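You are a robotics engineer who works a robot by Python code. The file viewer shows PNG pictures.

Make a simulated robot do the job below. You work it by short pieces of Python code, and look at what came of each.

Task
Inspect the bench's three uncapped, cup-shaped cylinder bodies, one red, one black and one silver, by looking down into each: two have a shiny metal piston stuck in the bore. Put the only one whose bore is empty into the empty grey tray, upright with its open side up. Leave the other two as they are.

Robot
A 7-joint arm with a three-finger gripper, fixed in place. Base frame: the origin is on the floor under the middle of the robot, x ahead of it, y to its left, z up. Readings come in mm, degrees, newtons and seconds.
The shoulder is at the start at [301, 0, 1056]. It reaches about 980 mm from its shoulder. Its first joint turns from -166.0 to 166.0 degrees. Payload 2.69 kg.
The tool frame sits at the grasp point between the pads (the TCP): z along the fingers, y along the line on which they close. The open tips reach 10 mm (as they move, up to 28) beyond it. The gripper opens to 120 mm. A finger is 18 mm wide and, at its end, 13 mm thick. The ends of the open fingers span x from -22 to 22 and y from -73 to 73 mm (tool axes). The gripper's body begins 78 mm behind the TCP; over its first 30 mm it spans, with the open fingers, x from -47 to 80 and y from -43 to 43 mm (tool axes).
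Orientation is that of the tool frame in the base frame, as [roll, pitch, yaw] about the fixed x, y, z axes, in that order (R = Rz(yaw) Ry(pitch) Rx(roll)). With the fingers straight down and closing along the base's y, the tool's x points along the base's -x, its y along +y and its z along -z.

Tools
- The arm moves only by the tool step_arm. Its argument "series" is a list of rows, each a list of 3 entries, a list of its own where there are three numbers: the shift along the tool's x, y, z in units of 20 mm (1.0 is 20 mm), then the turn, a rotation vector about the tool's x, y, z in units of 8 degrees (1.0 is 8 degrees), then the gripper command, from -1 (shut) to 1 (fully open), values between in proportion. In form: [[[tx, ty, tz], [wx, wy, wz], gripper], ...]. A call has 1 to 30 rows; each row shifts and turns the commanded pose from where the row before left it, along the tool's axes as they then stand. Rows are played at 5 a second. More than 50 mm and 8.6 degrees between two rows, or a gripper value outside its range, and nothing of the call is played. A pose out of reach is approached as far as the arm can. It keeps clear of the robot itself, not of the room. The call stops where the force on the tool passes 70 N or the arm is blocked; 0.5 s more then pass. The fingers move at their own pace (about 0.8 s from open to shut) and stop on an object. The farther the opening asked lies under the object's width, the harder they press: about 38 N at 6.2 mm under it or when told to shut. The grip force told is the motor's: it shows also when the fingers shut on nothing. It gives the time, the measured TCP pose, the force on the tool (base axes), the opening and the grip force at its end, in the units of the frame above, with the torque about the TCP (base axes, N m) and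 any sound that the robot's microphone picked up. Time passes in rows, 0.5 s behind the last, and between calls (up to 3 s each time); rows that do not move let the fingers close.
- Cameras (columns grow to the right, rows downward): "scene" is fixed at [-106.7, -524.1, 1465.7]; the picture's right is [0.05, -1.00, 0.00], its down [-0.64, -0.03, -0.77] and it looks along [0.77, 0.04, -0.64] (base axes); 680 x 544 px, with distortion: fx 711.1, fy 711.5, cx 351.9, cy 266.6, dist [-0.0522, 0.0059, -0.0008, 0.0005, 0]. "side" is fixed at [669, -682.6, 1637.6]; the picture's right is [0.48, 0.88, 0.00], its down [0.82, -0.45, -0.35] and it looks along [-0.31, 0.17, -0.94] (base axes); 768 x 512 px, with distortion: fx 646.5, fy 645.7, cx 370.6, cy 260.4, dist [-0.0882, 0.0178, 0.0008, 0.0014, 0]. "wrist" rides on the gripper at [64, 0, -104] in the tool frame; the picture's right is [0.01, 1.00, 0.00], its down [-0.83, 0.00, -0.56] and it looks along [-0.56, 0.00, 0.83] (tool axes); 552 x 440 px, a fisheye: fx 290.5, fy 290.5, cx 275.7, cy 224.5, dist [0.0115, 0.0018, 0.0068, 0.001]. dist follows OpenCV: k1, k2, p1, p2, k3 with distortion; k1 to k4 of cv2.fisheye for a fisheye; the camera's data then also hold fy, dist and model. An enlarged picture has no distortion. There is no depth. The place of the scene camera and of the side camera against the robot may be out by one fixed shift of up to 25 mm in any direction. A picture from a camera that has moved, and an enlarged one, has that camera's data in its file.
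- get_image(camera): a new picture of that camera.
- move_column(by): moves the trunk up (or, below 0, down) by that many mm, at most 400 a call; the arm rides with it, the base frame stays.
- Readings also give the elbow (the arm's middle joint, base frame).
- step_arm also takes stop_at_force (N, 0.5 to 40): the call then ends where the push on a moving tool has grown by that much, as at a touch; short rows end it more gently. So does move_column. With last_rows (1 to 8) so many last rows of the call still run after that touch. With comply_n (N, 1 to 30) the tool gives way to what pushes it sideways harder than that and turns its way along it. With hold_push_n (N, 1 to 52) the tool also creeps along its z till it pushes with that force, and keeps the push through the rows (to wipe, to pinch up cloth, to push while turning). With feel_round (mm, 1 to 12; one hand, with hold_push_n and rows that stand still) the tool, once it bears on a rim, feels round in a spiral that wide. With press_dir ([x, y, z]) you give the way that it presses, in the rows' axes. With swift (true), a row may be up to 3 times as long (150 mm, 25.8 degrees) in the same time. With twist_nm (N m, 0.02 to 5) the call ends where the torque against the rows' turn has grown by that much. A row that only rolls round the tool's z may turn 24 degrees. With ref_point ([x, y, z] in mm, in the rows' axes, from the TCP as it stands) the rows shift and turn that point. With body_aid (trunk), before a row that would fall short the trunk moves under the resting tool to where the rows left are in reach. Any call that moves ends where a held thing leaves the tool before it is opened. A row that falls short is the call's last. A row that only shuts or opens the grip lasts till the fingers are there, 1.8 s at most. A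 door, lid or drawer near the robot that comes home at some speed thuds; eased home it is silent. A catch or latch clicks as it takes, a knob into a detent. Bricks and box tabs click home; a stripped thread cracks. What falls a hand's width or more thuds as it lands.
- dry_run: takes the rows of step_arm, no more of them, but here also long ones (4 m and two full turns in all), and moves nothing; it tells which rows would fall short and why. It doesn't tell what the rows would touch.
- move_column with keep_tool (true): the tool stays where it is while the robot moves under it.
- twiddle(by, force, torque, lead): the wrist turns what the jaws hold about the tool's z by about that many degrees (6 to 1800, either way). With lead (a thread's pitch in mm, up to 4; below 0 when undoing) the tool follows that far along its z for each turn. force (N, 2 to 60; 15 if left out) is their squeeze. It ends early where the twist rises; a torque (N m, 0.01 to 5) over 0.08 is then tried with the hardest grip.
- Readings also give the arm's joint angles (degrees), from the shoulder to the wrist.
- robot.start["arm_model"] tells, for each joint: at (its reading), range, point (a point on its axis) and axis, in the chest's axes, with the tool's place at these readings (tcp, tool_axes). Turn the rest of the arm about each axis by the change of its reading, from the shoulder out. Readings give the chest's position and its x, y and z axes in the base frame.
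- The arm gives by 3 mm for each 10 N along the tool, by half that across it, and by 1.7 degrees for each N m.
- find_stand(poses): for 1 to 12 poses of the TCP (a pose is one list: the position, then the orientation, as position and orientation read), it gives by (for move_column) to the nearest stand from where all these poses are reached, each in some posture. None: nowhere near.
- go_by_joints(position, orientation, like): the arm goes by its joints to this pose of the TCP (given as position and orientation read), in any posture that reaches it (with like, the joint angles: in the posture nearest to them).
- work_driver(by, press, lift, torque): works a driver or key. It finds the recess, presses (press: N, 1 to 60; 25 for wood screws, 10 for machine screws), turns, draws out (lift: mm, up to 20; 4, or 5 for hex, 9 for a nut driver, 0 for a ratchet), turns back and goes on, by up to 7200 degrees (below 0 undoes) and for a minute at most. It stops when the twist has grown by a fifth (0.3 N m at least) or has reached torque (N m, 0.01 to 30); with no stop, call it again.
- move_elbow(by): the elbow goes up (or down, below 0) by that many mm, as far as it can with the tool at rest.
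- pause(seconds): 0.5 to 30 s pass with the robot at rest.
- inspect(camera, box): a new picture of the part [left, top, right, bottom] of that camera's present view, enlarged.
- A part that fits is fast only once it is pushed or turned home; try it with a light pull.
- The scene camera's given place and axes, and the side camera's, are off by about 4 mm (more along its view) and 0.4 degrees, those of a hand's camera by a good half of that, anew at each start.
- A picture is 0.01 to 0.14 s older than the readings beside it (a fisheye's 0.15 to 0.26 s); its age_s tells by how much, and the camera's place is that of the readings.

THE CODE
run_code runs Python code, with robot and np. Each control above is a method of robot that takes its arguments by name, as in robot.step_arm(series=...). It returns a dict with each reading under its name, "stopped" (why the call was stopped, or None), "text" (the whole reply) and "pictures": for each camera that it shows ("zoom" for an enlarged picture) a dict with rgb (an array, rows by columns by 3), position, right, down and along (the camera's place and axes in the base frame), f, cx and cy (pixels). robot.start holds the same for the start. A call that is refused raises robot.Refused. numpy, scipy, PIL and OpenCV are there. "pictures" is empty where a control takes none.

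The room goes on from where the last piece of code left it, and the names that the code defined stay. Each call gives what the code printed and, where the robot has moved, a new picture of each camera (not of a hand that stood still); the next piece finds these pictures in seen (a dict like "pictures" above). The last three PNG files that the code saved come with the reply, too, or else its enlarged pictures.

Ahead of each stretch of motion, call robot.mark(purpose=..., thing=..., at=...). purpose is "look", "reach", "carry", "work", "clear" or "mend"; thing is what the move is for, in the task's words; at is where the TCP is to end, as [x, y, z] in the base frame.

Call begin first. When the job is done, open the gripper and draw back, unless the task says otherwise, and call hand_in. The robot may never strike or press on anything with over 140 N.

Request:
begin()

```text
The code runs in /workdir/runs/start0.
time_s: 0.0
position: [374.8, -343.3, 1064.6]
orientation: [180.0, 0.0, 179.9]
contact_force: [-0.1, 1.0, 0.7]
moment: [-0.01, -0.03, -0.03]
finger_gap: 120.0
grip_force: 0.0
joint angles: [49.9, -0.8, -27.9, 121.8, -0.5, 58.9, -77.5]
elbow: [305.4, -33.4, 1450.1]
trunk travel left (down, up): [-353.0, 233.0]
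chest position: [301.3, 0.1, 1055.5]
chest axes: [[1.0, 0.0002, -0.0007], [-0.0002, 1.0, 0.0003], [0.0007, -0.0003, 1.0]]
at 0 s; pictures: scene, wrist, side
```

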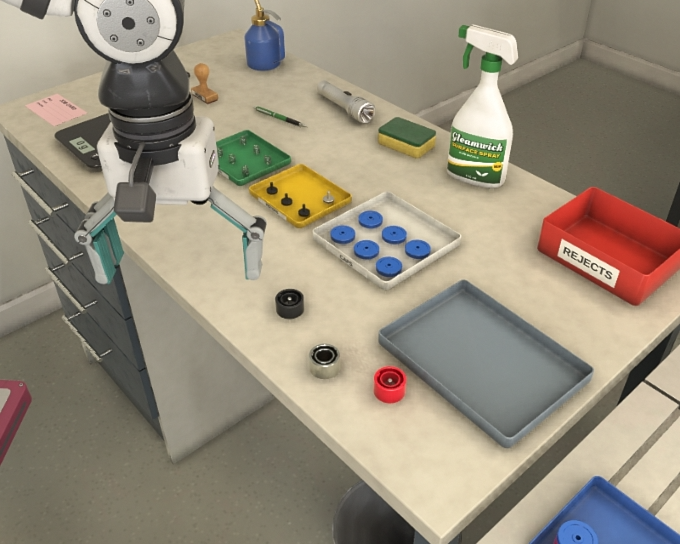

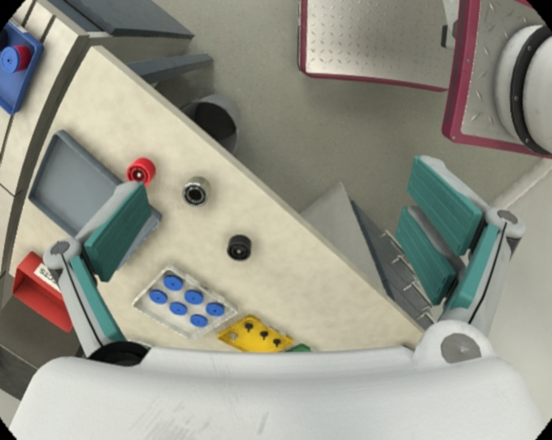

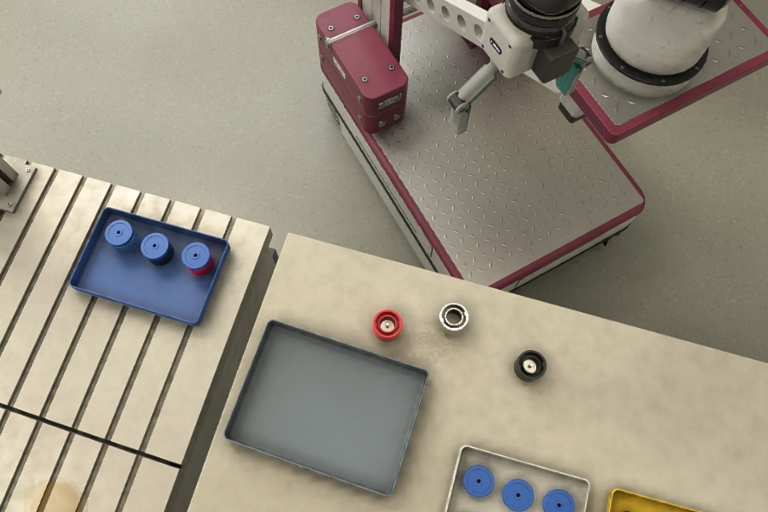

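```python
from PIL import Image
print(robot.start.keys())
for k,v in robot.start['pictures'].items():
    print(k,{a:b for a,b in v.items() if a!='rgb'})
zs={}
for n,(u,v) in dict(red=(388,325),silver=(454,318),black=(530,366)).items():
    r=robot.inspect(camera='side',box=[u-45,v-35,u+45,v+35])
    z=r['pictures']['zoom']; zs[n]=z
    print(n,z['rgb'].shape,{a:b for a,b in z.items() if a!='rgb'})
    Image.fromarray(z['rgb']).save(f'side_{n}.png')
print(robot.start['arm_model'])
```

```text
dict_keys(['stopped', 'text', 'time_s', 'position', 'orientation', 'contact_force', 'moment', 'finger_gap', 'grip_force', 'joint angles', 'elbow', 'trunk travel left (down, up)', 'chest position', 'chest axes', 'pictures', 'arm_model'])
scene {'position': array([-106.7, -524.1, 1465.7]), 'right': array([ 0.0543, -0.9985,  0.    ]), 'down': array([-0.6376, -0.0347, -0.7696]), 'along': array([ 0.7685,  0.0418, -0.6385]), 'f': 711.1, 'cx': 351.9, 'cy': 266.6, 'fy': 711.5, 'dist': array([-0.0522,  0.0059, -0.0008,  0.0005,  0.    ]), 'model': 'radial', 'age_s': 0.102}
wrist {'position': array([ 311.4, -343.9, 1168.2]), 'right': array([-0.0067,  1.    ,  0.    ]), 'down': array([0.8318, 0.0055, 0.5549]), 'along': array([ 0.5549,  0.0038, -0.8318]), 'f': 290.5, 'cx': 275.7, 'cy': 224.5, 'fy': 290.5, 'dist': array([0.0115, 0.0018, 0.0068, 0.001 ]), 'model': 'fisheye', 'age_s': 0.195}
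side {'position': array([ 669. , -682.6, 1637.6]), 'right': array([0.4808, 0.8769, 0.    ]), 'down': array([ 0.8199, -0.4495, -0.3544]), 'along': array([-0.3108,  0.1704, -0.9351]), 'f': 646.5, 'cx': 370.6, 'cy': 260.4, 'fy': 645.7, 'dist': array([-0.0882,  0.0178,  0.0008,  0.0014,  0.    ]), 'model': 'radial', 'age_s': 0.075}
red (512, 768, 3) {'position': array([ 669. , -682.6, 1637.6]), 'right': array([0.4808, 0.8769, 0.    ]), 'down': array([ 0.8199, -0.4495, -0.3544]), 'along': array([-0.3108,  0.1704, -0.9351]), 'f': 4709.6, 'cx': 256.9, 'cy': -216.3, 'age_s': 0.075}
silver (512, 768, 3) {'position': array([ 669. , -682.6, 1637.6]), 'right': array([0.4808, 0.8769, 0.    ]), 'down': array([ 0.8199, -0.4495, -0.3544]), 'along': array([-0.3108,  0.1704, -0.9351]), 'f': 4698.0, 'cx': -224.3, 'cy': -164.7, 'age_s': 0.075}
black (512, 768, 3) {'position': array([ 669. , -682.6, 1637.6]), 'right': array([0.4808, 0.8769, 0.    ]), 'down': array([ 0.8199, -0.4495, -0.3544]), 'along': array([-0.3108,  0.1704, -0.9351]), 'f': 4629.6, 'cx': -766.8, 'cy': -507.8, 'age_s': 0.075}
{'at': [49.86, -0.83, -27.89, 121.85, -0.45, 58.88, -77.52], 'range': [[-164.0, 164.0], [-84.0, 118.0], [-147.0, 147.0], [2.0, 147.0], [-164.0, 164.0], [-115.0, 115.0], [-172.0, 172.0]], 'point': [[-0.6, 0.3, -156.4], [-0.8, 0.3, 1.5], [-1.9, 1.6, 119.1], [3.5, -32.9, 394.1], [28.1, -145.4, 369.6], [72.0, -343.2, 247.5], [72.1, -343.2, 177.5]], 'axis': [[0.0007, -0.0003, -1.0], [0.7645, 0.6447, 0.0004], [-0.01, 0.0113, 0.9999], [0.9772, 0.2123, 0.0074], [0.1855, -0.836, -0.5164], [0.9763, 0.2163, 0.0006], [0.0007, -0.0004, -1.0]], 'slides': [False, False, False, False, False, False, False], 'tcp': [72.2, -343.2, 12.1], 'tool_axes': [[-1.0, -0.0002, -0.0007], [-0.0002, 1.0, -0.0004], [0.0007, -0.0004, -1.0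]]}
at 0 s; pictures: side_red.png, side_silver.png, side_black.png
```

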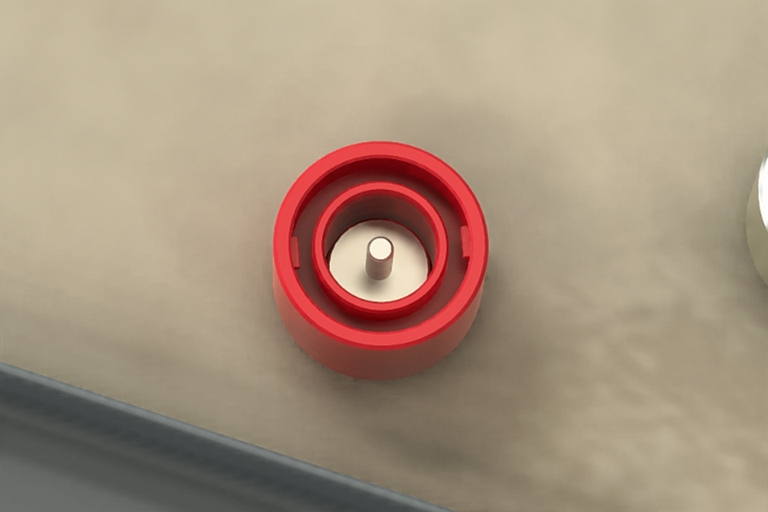

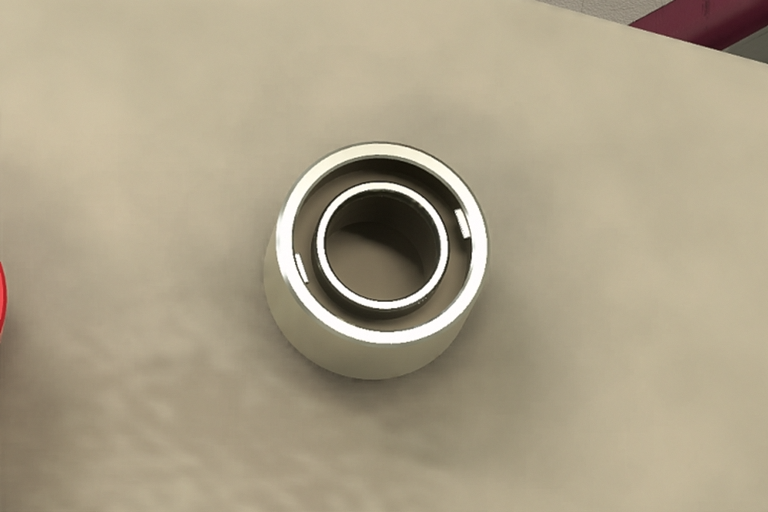

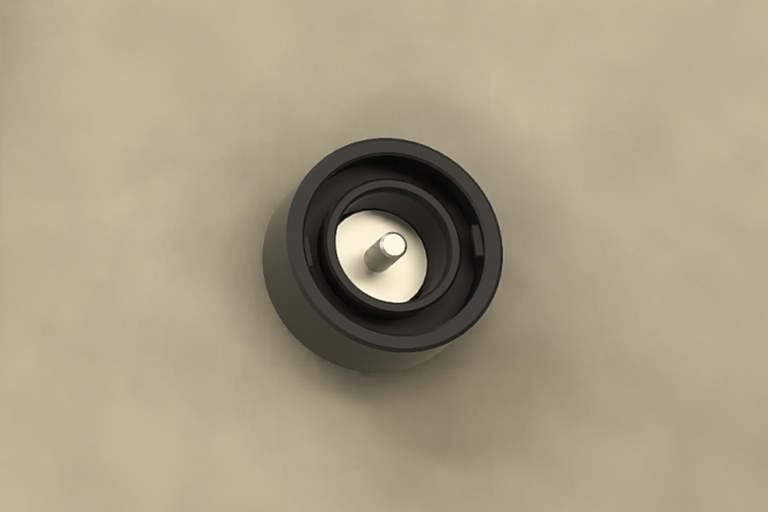

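```python
def zoom(cam,box,name):
    z=robot.inspect(camera=cam,box=box)['pictures']['zoom']
    zs[name]=z
    Image.fromarray(z['rgb']).save(name+'.png')
    print(name,z['rgb'].shape,{a:b for a,b in z.items() if a!='rgb'})
    return z
zoom('scene',[285,330,365,394],'sc_silver')
zoom('wrist',[115,140,265,270],'wr_all')
zoom('scene',[260,270,420,410],'sc_all');
```

```text
sc_silver (545, 680, 3) {'position': array([-106.7, -524.1, 1465.7]), 'right': array([ 0.0543, -0.9985,  0.    ]), 'down': array([-0.6376, -0.0347, -0.7696]), 'along': array([ 0.7685,  0.0418, -0.6385]), 'f': 6027.2, 'cx': 568.6, 'cy': -537.5, 'age_s': 0.102}
wr_all (552, 552, 3) {'position': array([ 311.4, -343.9, 1168.2]), 'right': array([-0.0067,  1.    ,  0.    ]), 'down': array([0.8318, 0.0055, 0.5549]), 'along': array([ 0.5549,  0.0038, -0.8318]), 'f': 924.1, 'cx': 586.1, 'cy': 348.6, 'age_s': 0.195}
sc_all (545, 680, 3) {'position': array([-106.7, -524.1, 1465.7]), 'right': array([ 0.0543, -0.9985,  0.    ]), 'down': array([-0.6376, -0.0347, -0.7696]), 'along': array([ 0.7685,  0.0418, -0.6385]), 'f': 2761.4, 'cx': 386.4, 'cy': -13.3, 'age_s': 0.102}
at 0 s; pictures: sc_silver.png, wr_all.png, sc_all.png
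```

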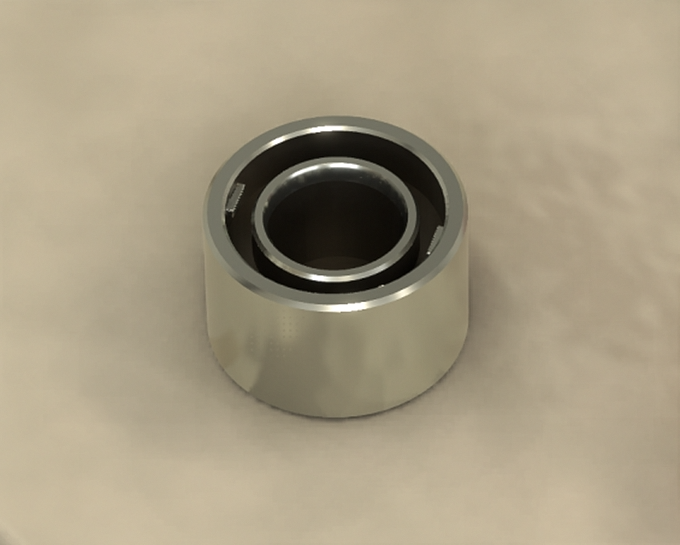

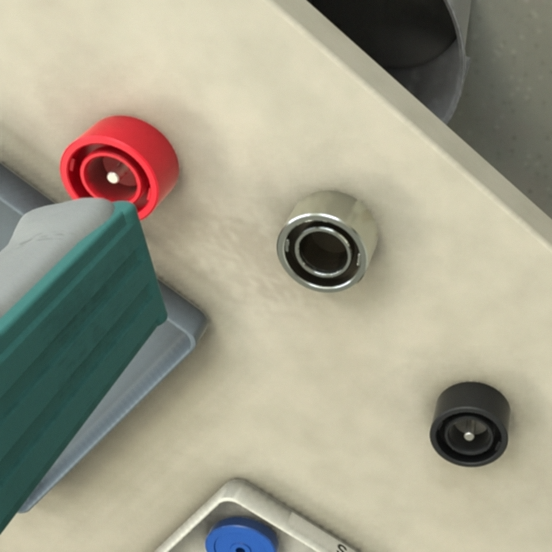

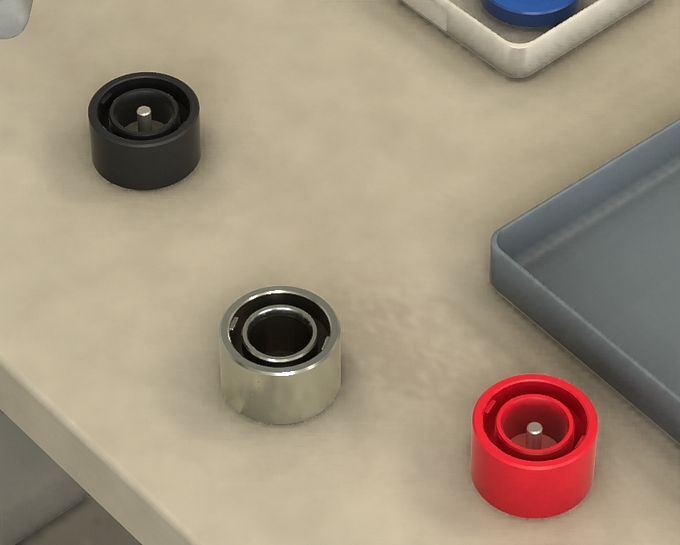

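```python
import cv2
from scipy.spatial.transform import Rotation as Rot
from scipy.optimize import least_squares
def ray(c,u,v):
    K=np.array([[c['f'],0,c['cx']],[0,c.get('fy',c['f']),c['cy']],[0,0,1]])
    p=np.array([[[u,v]]],float)
    if c.get('model')=='fisheye': x,y=cv2.fisheye.undistortPoints(p,K,np.array(c['dist']))[0,0]
    elif c.get('model')=='radial': x,y=cv2.undistortPoints(p,K,np.array(c['dist']))[0,0]
    else: x,y=(u-c['cx'])/c['f'],(v-c['cy'])/c['f']
    d=x*c['right']+y*c['down']+c['along']
    return np.array(c['position']),d/np.linalg.norm(d)
def tri(rs):
    A=np.zeros((3,3));b=np.zeros(3)
    for o,d in rs:
        M=np.eye(3)-np.outer(d,d);A+=M;b+=M@o
    p=np.linalg.solve(A,b)
    return p,[np.linalg.norm(np.cross(p-o,d)) for o,d in rs]
def onz(r,z):
    o,d=r; return o+d*(z-o[2])/d[2]
def proj(c,P):
    P=np.atleast_2d(P)-c['position']
    X=np.stack([P@c['right'],P@c['down'],P@c['along']],1)
    K=np.array([[c['f'],0,c['cx']],[0,c.get('fy',c['f']),c['cy']],[0,0,1]])
    if c.get('model')=='fisheye': return cv2.fisheye.projectPoints(X[None],np.zeros(3),np.zeros(3),K,np.array(c['dist']))[0].reshape(-1,2)
    return cv2.projectPoints(X,np.zeros(3),np.zeros(3),K,np.array(c.get('dist',np.zeros(5))))[0].reshape(-1,2)
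np.set_printoptions(precision=1,suppress=True)
obs=dict(silver=[('side_silver',382.5,243.5),('sc_silver',335,214),('wr_all',322,252)],
 red=[('side_red',380.5,246),('sc_all',535,422),('wr_all',110,179)],
 black=[('side_black',394.5,245),('sc_all',143.5,109),('wr_all',469,437)],
 redpin=[('side_red',380,248),('sc_all',535,428),('wr_all',112,178)],
 blackpin=[('side_black',393,245),('sc_all',143.5,111),('wr_all',469,436)])
for n,o in obs.items():
    rs=[ray(zs[a],u,v) for a,u,v in o]
    print(n,tri(rs[:2]),tri(rs))
    p=tri(rs[:2])[0]
    print('   wrist on same z',onz(rs[2],p[2]), proj(zs['wr_all'],p))
p=tri([ray(zs[a],u,v) for a,u,v in obs['silver'][:2]])[0]
c=zs['sc_silver'];print('diam',266/c['f']*((p-c['position'])@c['along']))
c=zs['side_silver'];print('diam',214/c['f']*((p-c['position'])@c['along']))
S=robot.start['pictures']
for a,b in [((379,333),(429,371)),((464,279),(390,496)),((594,371),(224,437)),((511,441),(271,319))]:
    print(tri([ray(S['scene'],*a),ray(S['side'],*b)]))
print('table corner',tri([ray(S['scene'],443,538),ray(S['side'],288,233)]))
zoom('side',[205,305,445,505],'side_tray');zoom('scene',[365,270,605,460],'sc_tray');
```

```text
Traceback (most recent call last):
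  File "code3", line 33, in <module>
    rs=[ray(zs[a],u,v) for a,u,v in o]
            ~~^^^
KeyError: 'side_silver'
at 0 s; pictures: none, as the robot has not moved
```

```python
for n in ['red','silver','black']: zs['side_'+n]=zs[n]
for n,o in obs.items():
    rs=[ray(zs[a],u,v) for a,u,v in o]
    print(n,tri(rs[:2]),tri(rs))
    p=tri(rs[:2])[0]
    print('   wrist on same z',onz(rs[2],p[2]), proj(zs['wr_all'],p))
p=tri([ray(zs[a],u,v) for a,u,v in obs['silver'][:2]])[0]
c=zs['sc_silver'];print('diam',266/c['f']*((p-c['position'])@c['along']))
c=zs['side_silver'];print('diam',214/c['f']*((p-c['position'])@c['along']))
S=robot.start['pictures']
for a,b in [((379,333),(429,371)),((464,279),(390,496)),((594,371),(224,437)),((511,441),(271,319))]:
    print(tri([ray(S['scene'],*a),ray(S['side'],*b)]))
print('table corner',tri([ray(S['scene'],443,538),ray(S['side'],288,233)]))
zoom('side',[205,305,445,505],'side_tray');zoom('scene',[365,270,605,460],'sc_tray');zoom('scene',[55,100,295,300],'sc_grip');
```

```text
silver (array([ 515.4, -462.3,  797.8]), [np.float64(7.506192838634341), np.float64(7.506192838634283)]) (array([ 513.2, -462.2,  795.7]), [np.float64(6.96418540743185), np.float64(8.792761564261285), np.float64(4.513196123825518)])
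   wrist on same z [ 507.  -461.5  797.8] [[323.2 268.5]]
red (array([ 481.4, -546.3,  797.6]), [np.float64(7.034388961640414), np.float64(7.034388961640372)]) (array([ 478.3, -546.9,  796.9]), [np.float64(6.458055262335146), np.float64(8.636162326849687), np.float64(5.340487104635528)])
   wrist on same z [ 472.4 -547.3  797.6] [[118.  198.3]]
black (array([ 621.6, -405. ,  796.4]), [np.float64(8.357553318081925), np.float64(8.357553318081866)]) (array([ 621.1, -404. ,  793.2]), [np.float64(8.357783789020548), np.float64(8.827933788521998), np.float64(3.0116944488683495)])
   wrist on same z [ 614.7 -402.3  796.4] [[464.7 447.2]]
redpin (array([ 481.1, -546.3,  795.1]), [np.float64(6.929694615553586), np.float64(6.929694615553514)]) (array([ 478.2, -547. ,  794.7]), [np.float64(6.315884402981641), np.float64(8.406369751866249), np.float64(4.899853924612419)])
   wrist on same z [ 473.  -547.7  795.1] [[120.3 195.3]]
blackpin (array([ 621.4, -405. ,  795.6]), [np.float64(8.360927859965642), np.float64(8.36092785996555)]) (array([ 620.9, -404. ,  792.5]), [np.float64(8.351442161348178), np.float64(8.8158224709679), np.float64(2.9358963412821133)])
   wrist on same z [ 614.7 -402.4  795.6] [[464.9 446. ]]
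diam 40.03222847054834
diam 39.65424944228946
(array([ 562.8, -530. ,  794.8]), [np.float64(6.519750342005761), np.float64(6.519750342005782)])
(array([ 675.2, -650.6,  798.8]), [np.float64(7.649625811115508), np.float64(7.6496258111154924)])
(array([ 511.7, -803.3,  793.8]), [np.float64(6.088187000070883), np.float64(6.088187000070767)])
(array([ 398.9, -683.8,  793.1]), [np.float64(4.240540248534682), np.float64(4.240540248534744)])
table corner (array([ 286.3, -604.3,  770.7]), [np.float64(5.583741344345513), np.float64(5.58374134434555)])
side_tray (512, 768, 3) {'position': array([ 669. , -682.6, 1637.6]), 'right': array([0.5, 0.9, 0. ]), 'down': array([ 0.8, -0.4, -0.4]), 'along': array([-0.3,  0.2, -0.9]), 'f': 1617.1, 'cx': 501.1, 'cy': -111.9, 'age_s': 0.075}
sc_tray (545, 680, 3) {'position': array([-106.7, -524.1, 1465.7]), 'right': array([ 0.1, -1. ,  0. ]), 'down': array([-0.6, -0. , -0.8]), 'along': array([ 0.8,  0. , -0.6]), 'f': 1992.8, 'cx': -36.9, 'cy': -6.2, 'age_s': 0.102}
sc_grip (545, 680, 3) {'position': array([-106.7, -524.1, 1465.7]), 'right': array([ 0.1, -1. ,  0. ]), 'down': array([-0.6, -0. , -0.8]), 'along': array([ 0.8,  0. , -0.6]), 'f': 1917.4, 'cx': 822.0, 'cy': 453.9, 'age_s': 0.102}
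at 0 s; pictures: side_tray.png, sc_tray.png, sc_grip.png
```

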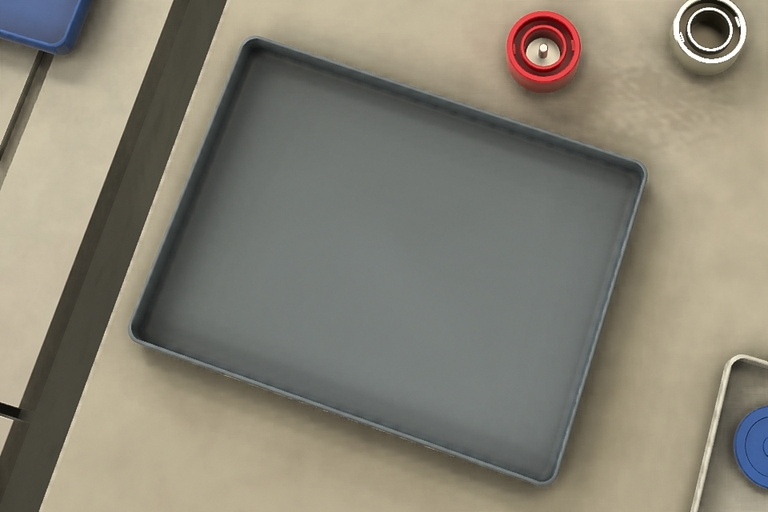

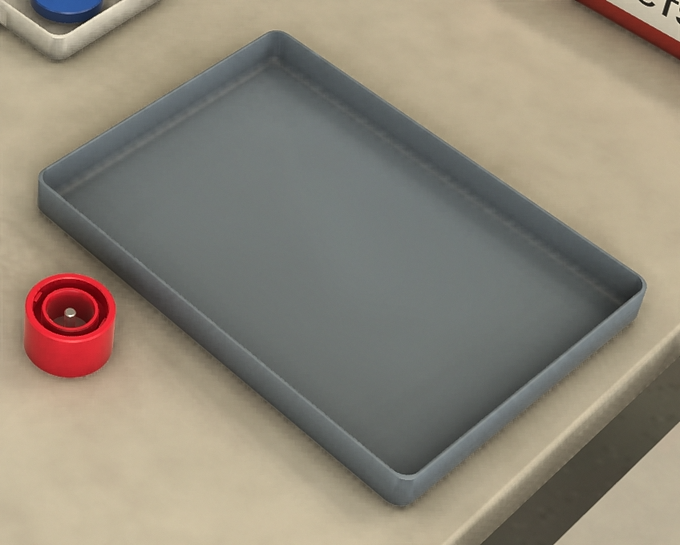

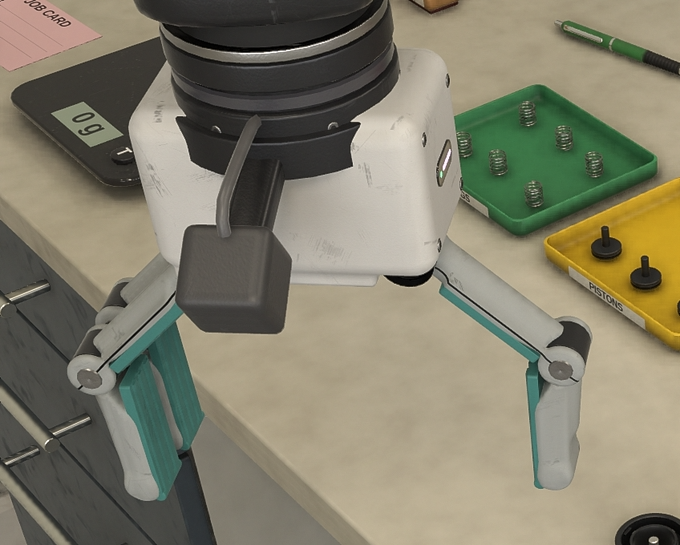

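```python
state=robot.start
def Rof(o): return Rot.from_euler('xyz',o,degrees=True)
RD=Rof([180,0,180])
def g(mm): return mm/60-1
def rows_from(pts,grips,st,Rend=RD):
    p=np.array(st['position'],float);R0=Rof(st['orientation']);R=R0
    n=len(pts);rv=(R0.inv()*Rend).as_rotvec()/n
    rows=[]
    for q,gr in zip(pts,grips):
        d=R.inv().apply(np.array(q)-p)
        rows.append([(d/20).tolist(),(np.degrees(rv)/8).tolist(),float(gr)])
        p=np.array(q);R=R*Rot.from_rotvec(rv)
    return rows
def ease(n):
    t=np.arange(1,n+1)/n; return 3*t**2-2*t**3
def line(st,target,n,g0,g1):
    p=np.array(st['position'],float);s=ease(n)
    return rows_from([p+(np.array(target)-p)*a for a in s],[g0+(g1-g0)*a for a in s],st)
print(robot.find_stand(poses=[[510,-461,895,180,0,180],[510,-461,795,180,0,180],[535,-667,870,180,0,180],[535,-667,795,180,0,180]])['text'])
rows=line(state,[510,-461,895],10,1,g(72))
d=robot.dry_run(series=rows+[[[0,0,5],[0,0,0],0.2],[[0,0,-3.5],[0,0,0],0.2],[[-1.25,-10.3,0],[0,0,0],0.2],[[0,0,3.5],[0,0,0],0.2]])
print(d['text'])
```

```text
by: None
every row is in reach
at 0 s; pictures: scene, wrist, side
```

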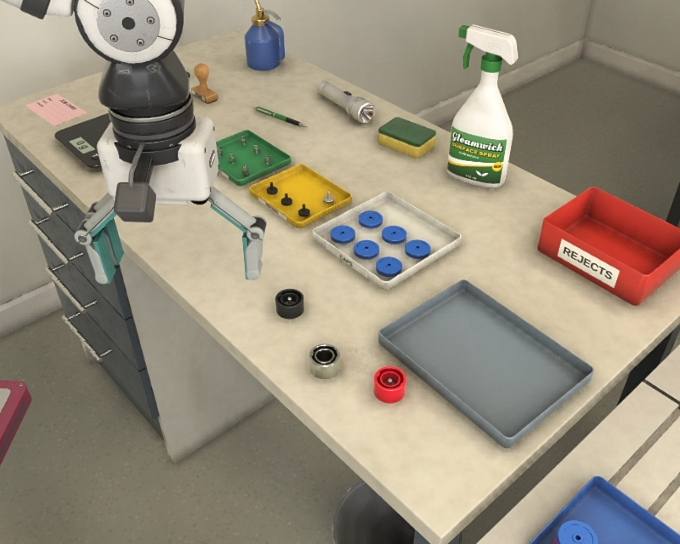

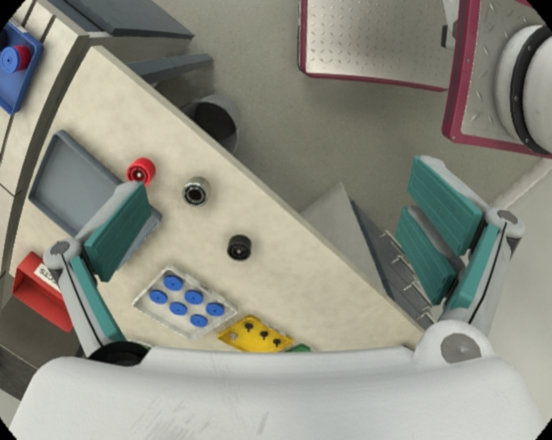

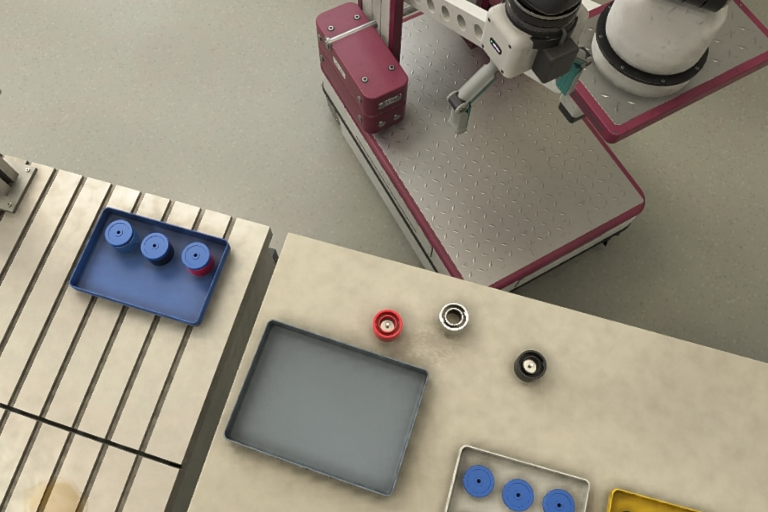

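```python
for p in [[510,-461,895],[510,-461,795],[535,-667,870],[535,-667,795],[528,-645,860],[528,-645,800],[525,-630,860],[525,-630,800]]:
    print(p,robot.find_stand(poses=[p+[180,0,180]])['text'])
```

```text
[510, -461, 895] by: 0.0
[510, -461, 795] by: 0.0
[535, -667, 870] by: None
[535, -667, 795] by: -100.0
[528, -645, 860] by: 0.0
[528, -645, 800] by: -100.0
[525, -630, 860] by: 0.0
[525, -630, 800] by: -100.0
at 0 s; pictures: scene, wrist, side
```

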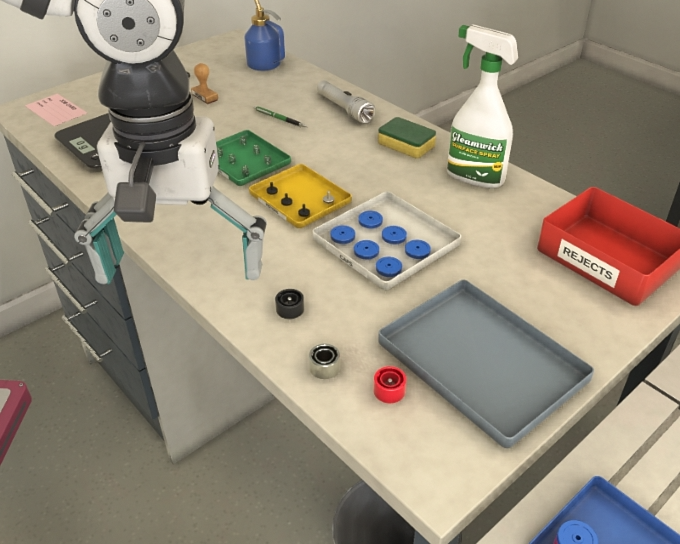

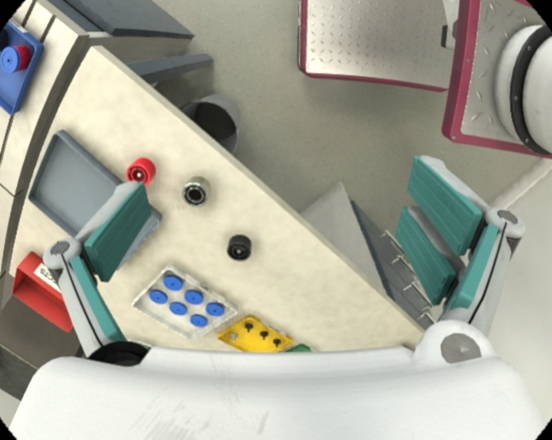

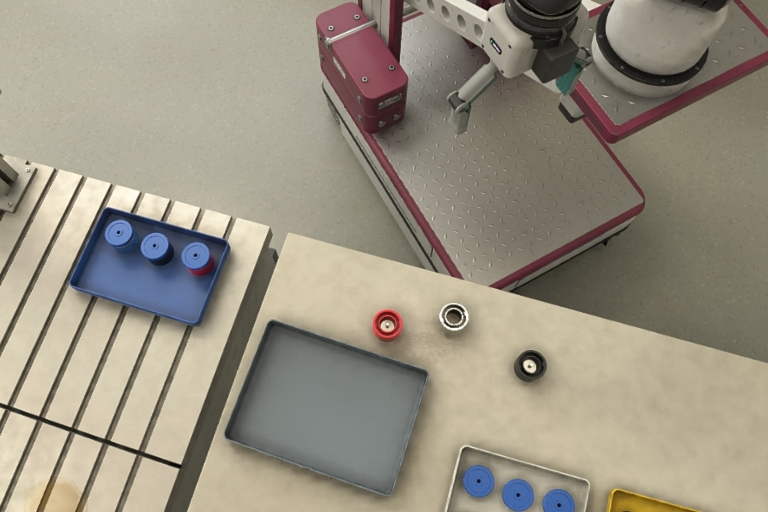

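```python
robot.mark(purpose='reach',thing='silver cylinder body',at=[510,-461,890])
state=robot.step_arm(series=line(state,[510,-461,890],10,1,g(72)))
print(state['text'])
W=robot.get_image(camera='wrist')['pictures']['wrist']
u,v=proj(W,[510,-461,795])[0];print(u,v)
zoom('wrist',[int(u-55),int(v-60),int(u+55),int(v+50)],'w2_silver')
u,v=proj(W,[474,-547,795])[0];print(u,v)
zoom('wrist',[int(u-55),max(0,int(v-55)),int(u+55),int(v+55)],'w2_red')
u,v=proj(W,[616,-403,795])[0];print(u,v)
zoom('wrist',[int(u-55),int(v-55),int(u+55),int(v+55)],'w2_black');
```

```text
time_s: 3.3
position: [509.8, -461.0, 892.1]
orientation: [179.9, -0.1, 179.9]
contact_force: [-0.1, 0.3, 0.7]
moment: [0.0, -0.02, 0.0]
finger_gap: 72.8
grip_force: 0.1
joint angles: [51.0, 34.4, -19.6, 105.5, 16.1, 42.9, -79.3]
elbow: [450.5, -204.3, 1358.7]
joints allow a turn about the tool's z of: [290.0, -160.0]
trunk travel left (down, up): [-353.0, 233.0]
chest position: [301.4, -0.4, 1055.5]
chest axes: [[1.0, 0.0, -0.0009], [0.0, 1.0, 0.0007], [0.0009, -0.0007, 1.0]]
274.3532668075069 141.62990547246827
w2_silver (552, 552, 3) {'position': array([ 447.2, -460.7,  995.5]), 'right': array([-0.,  1.,  0.]), 'down': array([0.8, 0. , 0.6]), 'along': array([ 0.6,  0. , -0.8]), 'f': 1288.3, 'cx': 284.4, 'cy': 700.9, 'age_s': 0.208}
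153.27673159418936 98.47432169991002
w2_red (552, 552, 3) {'position': array([ 447.2, -460.7,  995.5]), 'right': array([-0.,  1.,  0.]), 'down': array([0.8, 0. , 0.6]), 'along': array([ 0.6,  0. , -0.8]), 'f': 951.9, 'cx': 780.3, 'cy': 795.1, 'age_s': 0.208}
337.45488920320594 256.5446676165682
w2_black (552, 552, 3) {'position': array([ 447.2, -460.7,  995.5]), 'right': array([-0.,  1.,  0.]), 'down': array([0.8, 0. , 0.6]), 'along': array([ 0.6,  0. , -0.8]), 'f': 1334.3, 'cx': -29.4, 'cy': 116.6, 'age_s': 0.208}
at 3 s; pictures: scene, wrist, side, w2_silver.png, w2_red.png, w2_black.png
```

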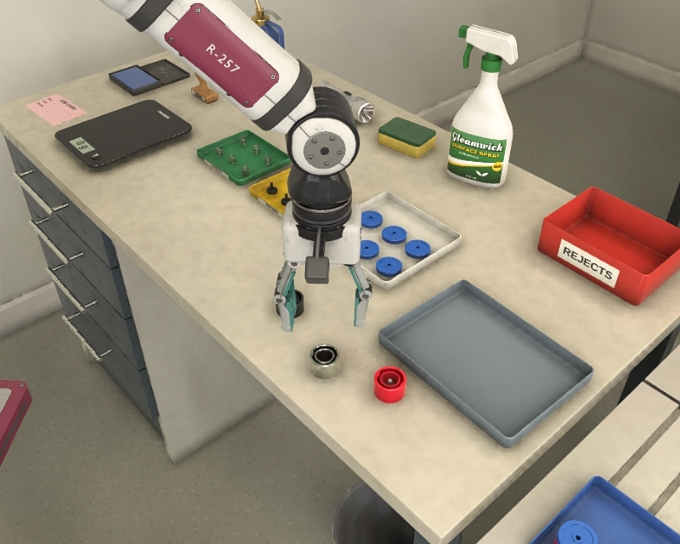

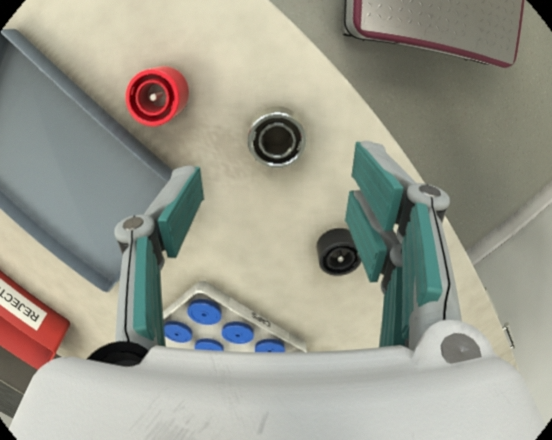

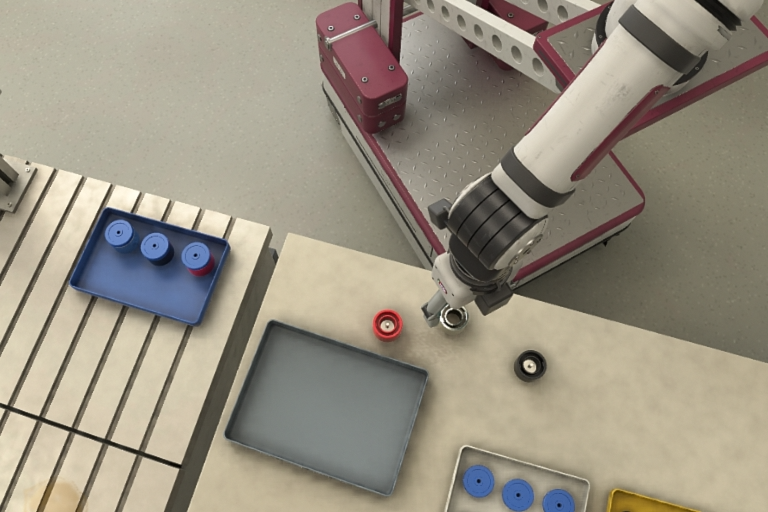

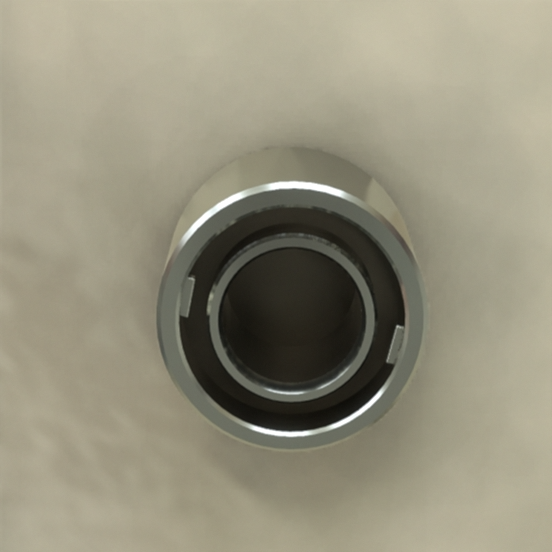

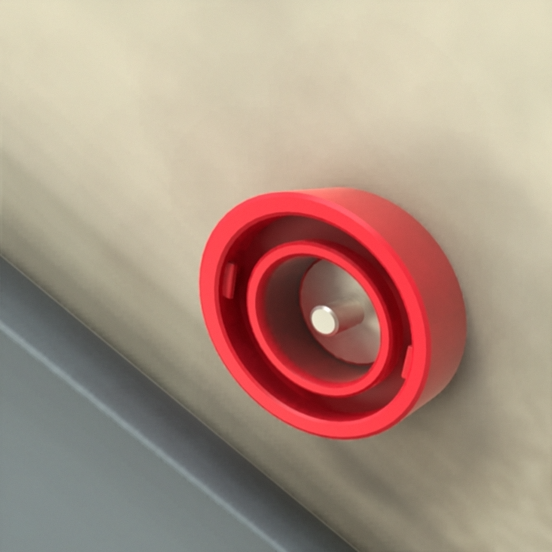

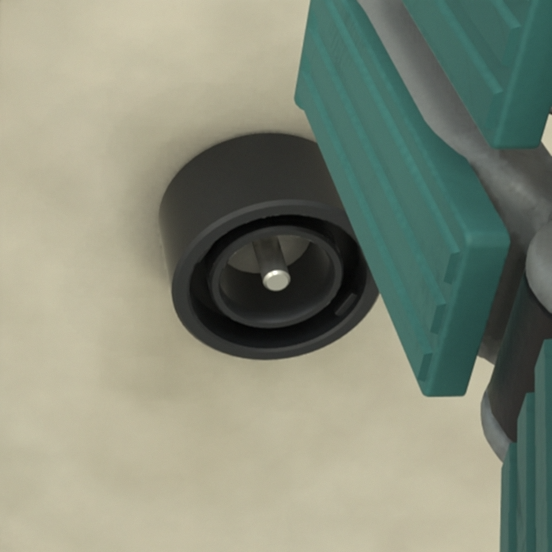

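```python
for n,a,b in [('silver',(322,252),('w2_silver',291.5,320)),('redpin',(112,178),('w2_red',323,320)),('blackpin',(469,436),('w2_black',275.5,280))]:
    print(n,tri([ray(zs['wr_all'],*a),ray(zs[b[0]],*b[1:])]))
c=zs['w2_silver']
for z in [785,790,795,800]:
    P=[onz(ray(c,u,v),z) for u,v in [(157,318),(426,318),(291,181),(291,450)]]
    print(z,np.linalg.norm(P[0]-P[1]),np.linalg.norm(P[2]-P[3]),(P[0]+P[1])/2,(P[2]+P[3])/2)
# height from the scene view
c=zs['sc_silver'];top=onz(ray(c,335,213),797)
for h in [22,23,24,25,26,27]:
    t=np.linspace(0,2*np.pi,200)
    pp=proj(c,np.stack([top[0]+20*np.cos(t),top[1]+20*np.sin(t),0*t+797-h],1));print(h,pp[:,1].max())
pp=proj(c,np.stack([top[0]+20*np.cos(t),top[1]+20*np.sin(t),0*t+797],1));print(pp.min(0),pp.max(0))
zoom('scene',[250,260,410,390],'sc2');zoom('wrist',[130,100,430,300],'w2_f');
```

```text
silver (array([ 506.2, -459.7,  801.6]), [np.float64(1.3315306653099614), np.float64(1.3315306653100265)])
redpin (array([ 472.8, -547. ,  795.9]), [np.float64(0.28122482182827147), np.float64(0.2812248218284239)])
blackpin (array([ 611.5, -401.7,  801.9]), [np.float64(1.5028759590458058), np.float64(1.5028759590460898)])
785 44.10070194827193 44.294982997057126 [ 512.2 -458.8  785. ] [ 513.1 -458.9  785. ]
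790 43.053179336673985 43.2428456337067 [ 510.7 -458.9  790. ] [ 511.5 -459.   790. ]
795 42.00565672507614 42.19070827035616 [ 509.1 -458.9  795. ] [ 510. -459.  795.]
800 40.95813411347825 41.138570907005615 [ 507.6 -459.   800. ] [ 508.4 -459.   800. ]
22 410.64486069852103
23 415.0772109141269
24 419.503345132454
25 423.9232764204568
26 428.3370178084916
27 432.74458229044285
[202.5 117.1] [467.4 311.5]
sc2 (545, 680, 3) {'position': array([-106.7, -524.1, 1465.7]), 'right': array([ 0.1, -1. ,  0. ]), 'down': array([-0.6, -0. , -0.8]), 'along': array([ 0.8,  0. , -0.6]), 'f': 2976.4, 'cx': 432.0, 'cy': 27.4, 'age_s': 0.082}
w2_f (552, 552, 3) {'position': array([ 447.2, -460.7,  995.5]), 'right': array([-0.,  1.,  0.]), 'down': array([0.8, 0. , 0.6]), 'along': array([ 0.6,  0. , -0.8]), 'f': 455.6, 'cx': 266.2, 'cy': 324.1, 'age_s': 0.208}
at 3 s; pictures: sc2.png, w2_f.png
```

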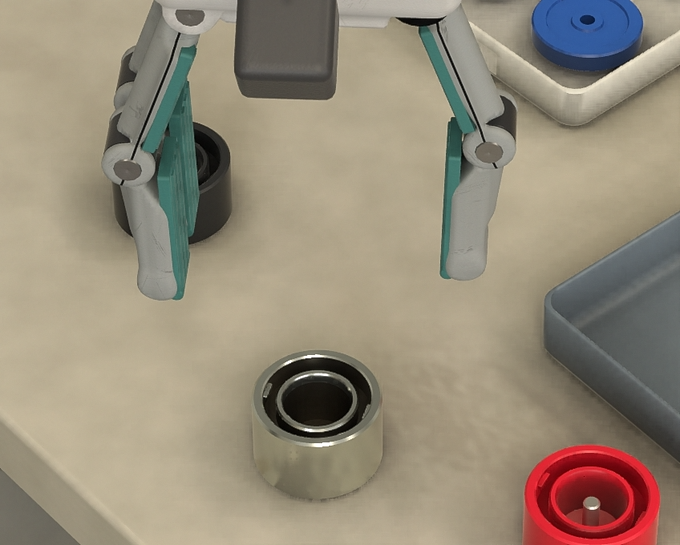

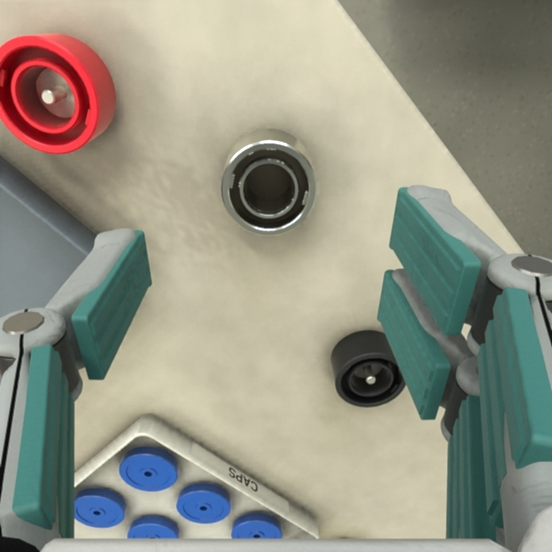

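```python
c=zs['w2_f'];Rt=Rof(state['orientation']);pt=np.array(state['position'])
for (u,v),y in [((145,232),-36.4),((151,284),-36.4),((399,188),36.4),((390,242),36.4),((385,270),36.4),((378,312),36.4)]:
    o,d=ray(c,u,v);o=Rt.inv().apply(o-pt);d=Rt.inv().apply(d);print(o+d*(y-o[1])/d[1])
O=[(0,'side_silver',382.5,243.5),(0,'sc_silver',335,213),(0,'wr_all',322,252.5),(0,'w2_silver',291.5,323),
(1,'side_red',380,248),(1,'sc_all',535,428),(1,'wr_all',112,178),(1,'w2_red',323,320),
(2,'side_black',393,245),(2,'sc_all',143.5,111),(2,'wr_all',469,436),(2,'w2_black',275.5,280)]
def cam(n,x):
    k=0 if n.startswith('side') else 1 if n.startswith('sc') else 2
    q=x[10+6*k:16+6*k];R=Rot.from_rotvec(np.radians(q[3:]));c=dict(zs[n])
    c['position']=c['position']+q[:3]
    for a in ['right','down','along']: c[a]=R.apply(c[a])
    return c
def res(x):
    r=[]
    for i,n,u,v in O:
        c=cam(n,x);P=x[3*i:3*i+3];s=((P-c['position'])@c['along'])/c['f']
        r+=list((proj(c,P)[0]-[u,v])*s/0.6)
    for n,w in [('side_silver',214),('sc_silver',266),('w2_silver',269)]:
        pp=proj(cam(n,x),np.stack([x[0]+x[9]*np.cos(t),x[1]+x[9]*np.sin(t),0*t+x[2]-.4],1))
        r.append((np.ptp(pp[:,0])-w)/2)
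    for k,(a,b) in enumerate([(12,.4),(12,.4),(2,.25)]):
        q=x[10+6*k:16+6*k];r+=list(q[:3]/a)+list(q[3:]/b)
    return r
x0=np.r_[507,-459,802,473,-547,800,612,-402,800,20,np.zeros(18)]
s=least_squares(res,x0);print(s.x,s.cost,np.sqrt(np.diag(np.linalg.inv(s.jac.T@s.jac)))[:10])
X=s.x
cs=[tri([ray(cam('sc_tray',X),*a),ray(cam('side_tray',X),*b)]) for a,b in [((39,178),(645,165)),((275,30),(552,483)),((646,283),(131,338)),((406,479),(249,38))]]
for q in cs: print(q)
print(np.mean([q[0] for q in cs],0))
```

```text
[  8.2 -36.4  28.4]
[ -8.7 -36.4  26.4]
[25.2 36.4 19.1]
[ 9.6 36.4 18.9]
[ 0.5 36.4 19.1]
[-14.3  36.4  19. ]
[ 508.2 -459.2  805.9  473.9 -543.3  803.6  614.8 -401.4  802.8   19.9
   -3.9    6.6   14.1    0.2    0.     0.2   -2.8   -3.1    2.6   -0.2
    0.1    0.1    0.2   -0.1   -0.5   -0.    -0.5    0.2] 5.372189433282499 [2.1 2.1 2.7 2.1 2.1 2.8 2.4 2.2 2.8 0.2]
(array([ 555.3, -527.3,  803.9]), [np.float64(0.06646234799743571), np.float64(0.06646234799713625)])
(array([ 669.4, -645.9,  803.1]), [np.float64(0.999439866396202), np.float64(0.9994398663961505)])
(array([ 506.9, -800.1,  802.2]), [np.float64(0.9618488092403853), np.float64(0.9618488092403596)])
(array([ 393.2, -680.4,  803.5]), [np.float64(0.4925488689727438), np.float64(0.49254886897264966)])
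[ 531.2 -663.4  803.2]
at 3 s; pictures: none, as the robot has not moved
```

```python
robot.mark(purpose='reach',thing='silver cylinder body',at=[508.5,-460,813.5])
state=robot.step_arm(series=line(state,[508.5,-460,813.5],7,g(72),g(72)))
print(state['text'])
zoom('scene',[250,290,410,420],'sc3');zoom('wrist',[160,120,400,320],'w3');
```

```text
time_s: 5.1
position: [506.6, -461.1, 812.9]
orientation: [179.9, -0.2, 180.0]
contact_force: [-0.1, -0.2, -0.7]
moment: [0.04, -0.02, 0.03]
finger_gap: 72.8
grip_force: 0.1
joint angles: [54.1, 42.4, -15.6, 106.9, 19.1, 33.4, -81.9]
elbow: [467.3, -243.9, 1322.1]
joints allow a turn about the tool's z of: [290.0, -160.0]
trunk travel left (down, up): [-353.0, 233.0]
chest position: [302.6, -0.2, 1054.0]
chest axes: [[1.0, 0.0, -0.0009], [0.0, 1.0, 0.0008], [0.0009, -0.0008, 1.0]]
sc3 (545, 680, 3) {'position': array([-106.7, -524.1, 1465.7]), 'right': array([ 0.1, -1. ,  0. ]), 'down': array([-0.6, -0. , -0.8]), 'along': array([ 0.8,  0. , -0.6]), 'f': 2968.7, 'cx': 431.9, 'cy': -97.6, 'age_s': 0.074}
w3 (552, 552, 3) {'position': array([ 443.8, -460. ,  914.9]), 'right': array([-0.,  1.,  0.]), 'down': array([0.8, 0. , 0.6]), 'along': array([ 0.6,  0. , -0.8]), 'f': 602.7, 'cx': 264.7, 'cy': 287.1, 'age_s': 0.201}
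at 5 s; pictures: scene, wrist, side, sc3.png, w3.png
```

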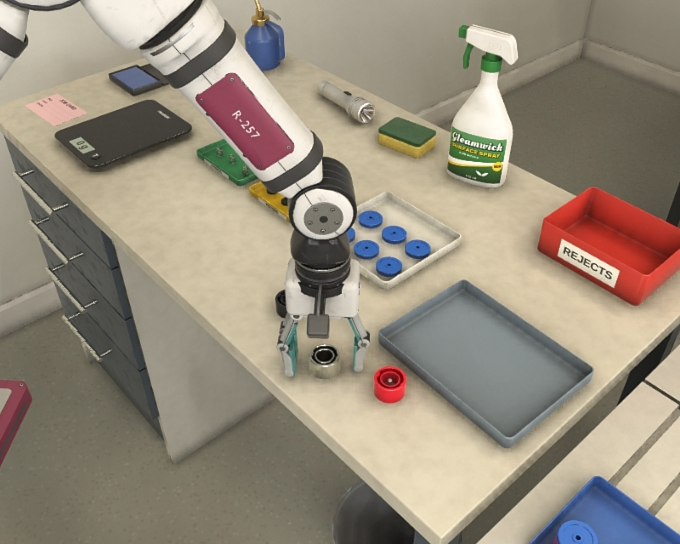

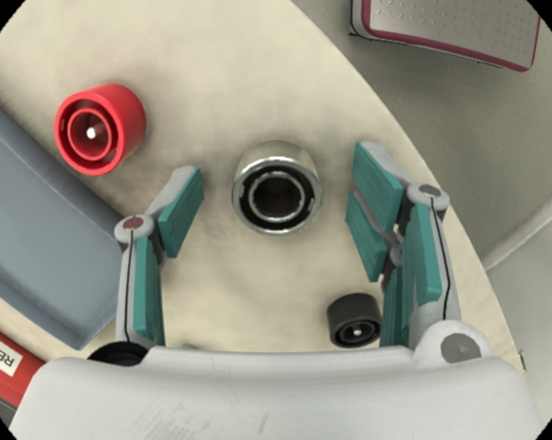

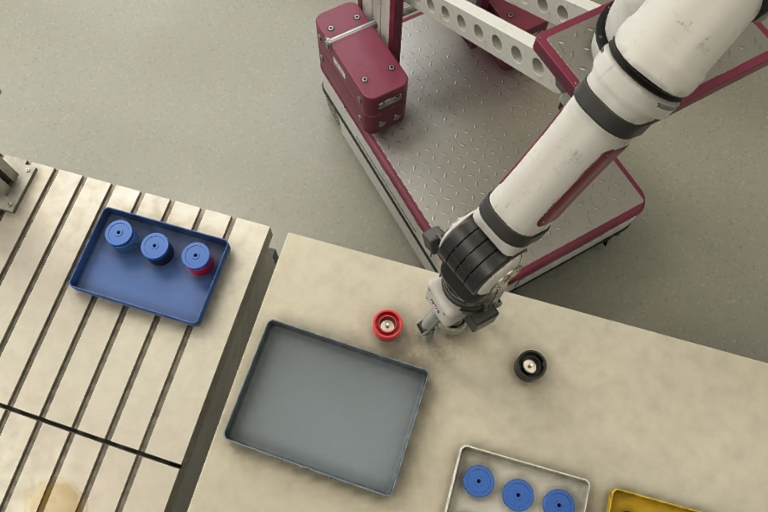

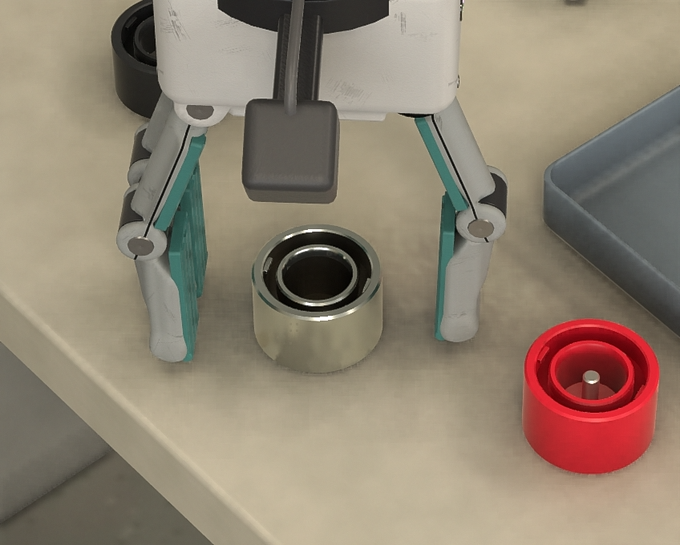

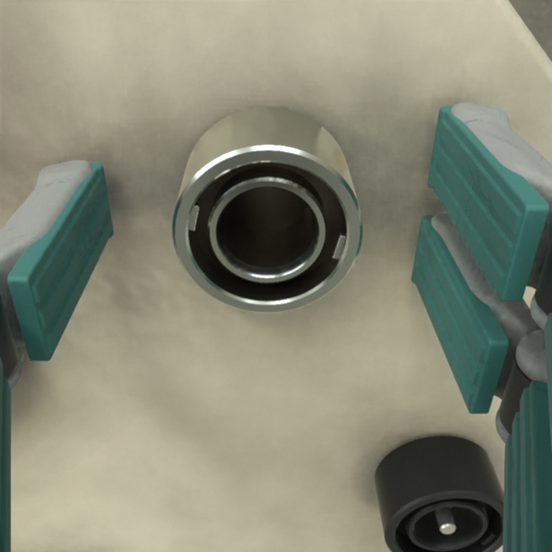

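```python
c=zs['w3']
for z in [800,802,804,806,808]:
    P=[onz(ray(c,u,v),z) for u,v in [(172,228),(363,228),(268,145),(268,312)]]
    print(z,np.linalg.norm(P[0]-P[1]),np.linalg.norm(P[2]-P[3]),(P[0]+P[1])/2,(P[2]+P[3])/2)
print(tri([ray(c,267,231),ray(zs['w2_silver'],291.5,323)]),tri([ray(c,447.5,527),ray(zs['w2_black'],275.5,280)]))
```

```text
800 41.06035874626363 40.829684349339686 [ 505. -459.  800.] [ 506.9 -458.9  800. ]
802 40.34564405964454 40.11898488285859 [ 503.9 -459.   802. ] [ 505.8 -458.9  802. ]
804 39.63092937302551 39.408285416377495 [ 502.9 -459.1  804. ] [ 504.7 -458.9  804. ]
806 38.916214686406526 38.6975859498964 [ 501.8 -459.1  806. ] [ 503.6 -459.   806. ]
808 38.20149999978744 37.98688648341519 [ 500.7 -459.1  808. ] [ 502.5 -459.   808. ]
(array([ 512. , -458.9,  788.4]), [np.float64(0.0933478662983066), np.float64(0.09334786629824351)]) (array([ 622.6, -398. ,  791.2]), [np.float64(0.26405224888211), np.float64(0.26405224888224554)])
at 5 s; pictures: none, as the robot has not moved
```

```python
cw,csn=cam('w3',X),cam('sc3',X)
for n,a,b in [('top',(267,231),(317,273)),('thumb near',(103,164),(436,339)),('f1 near',(440,108),(190,362)),('f2 near',(422,216),(200,297)),('f2 far',(412,277),(207,260)),('base near',(268,106),(318,373))]:
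    print(n,tri([ray(cw,*a),ray(csn,*b)]))
zoom('scene',[275,325,375,395],'sc4');
```

```text
top (array([ 498.2, -459.9,  816.3]), [np.float64(0.6162143173835565), np.float64(0.6162143173835221)])
thumb near (array([ 496.3, -495.6,  791. ]), [np.float64(0.8382905370414976), np.float64(0.8382905370413484)])
f1 near (array([ 482.9, -423.4,  791.5]), [np.float64(0.46331244717575265), np.float64(0.4633124471758645)])
f2 near (array([ 506.4, -423.9,  794.4]), [np.float64(0.662659372433084), np.float64(0.6626593724330185)])
f2 far (array([ 523.4, -423.7,  793. ]), [np.float64(0.31079938600193646), np.float64(0.3107993860020605)])
base near (array([ 483.9, -460.2,  787.9]), [np.float64(1.1344529846369573), np.float64(1.1344529846369276)])
sc4 (545, 680, 3) {'position': array([-106.7, -524.1, 1465.7]), 'right': array([ 0.1, -1. ,  0. ]), 'down': array([-0.6, -0. , -0.8]), 'along': array([ 0.8,  0. , -0.6]), 'f': 4822.8, 'cx': 523.2, 'cy': -362.1, 'age_s': 0.074}
at 5 s; pictures: sc4.png
```

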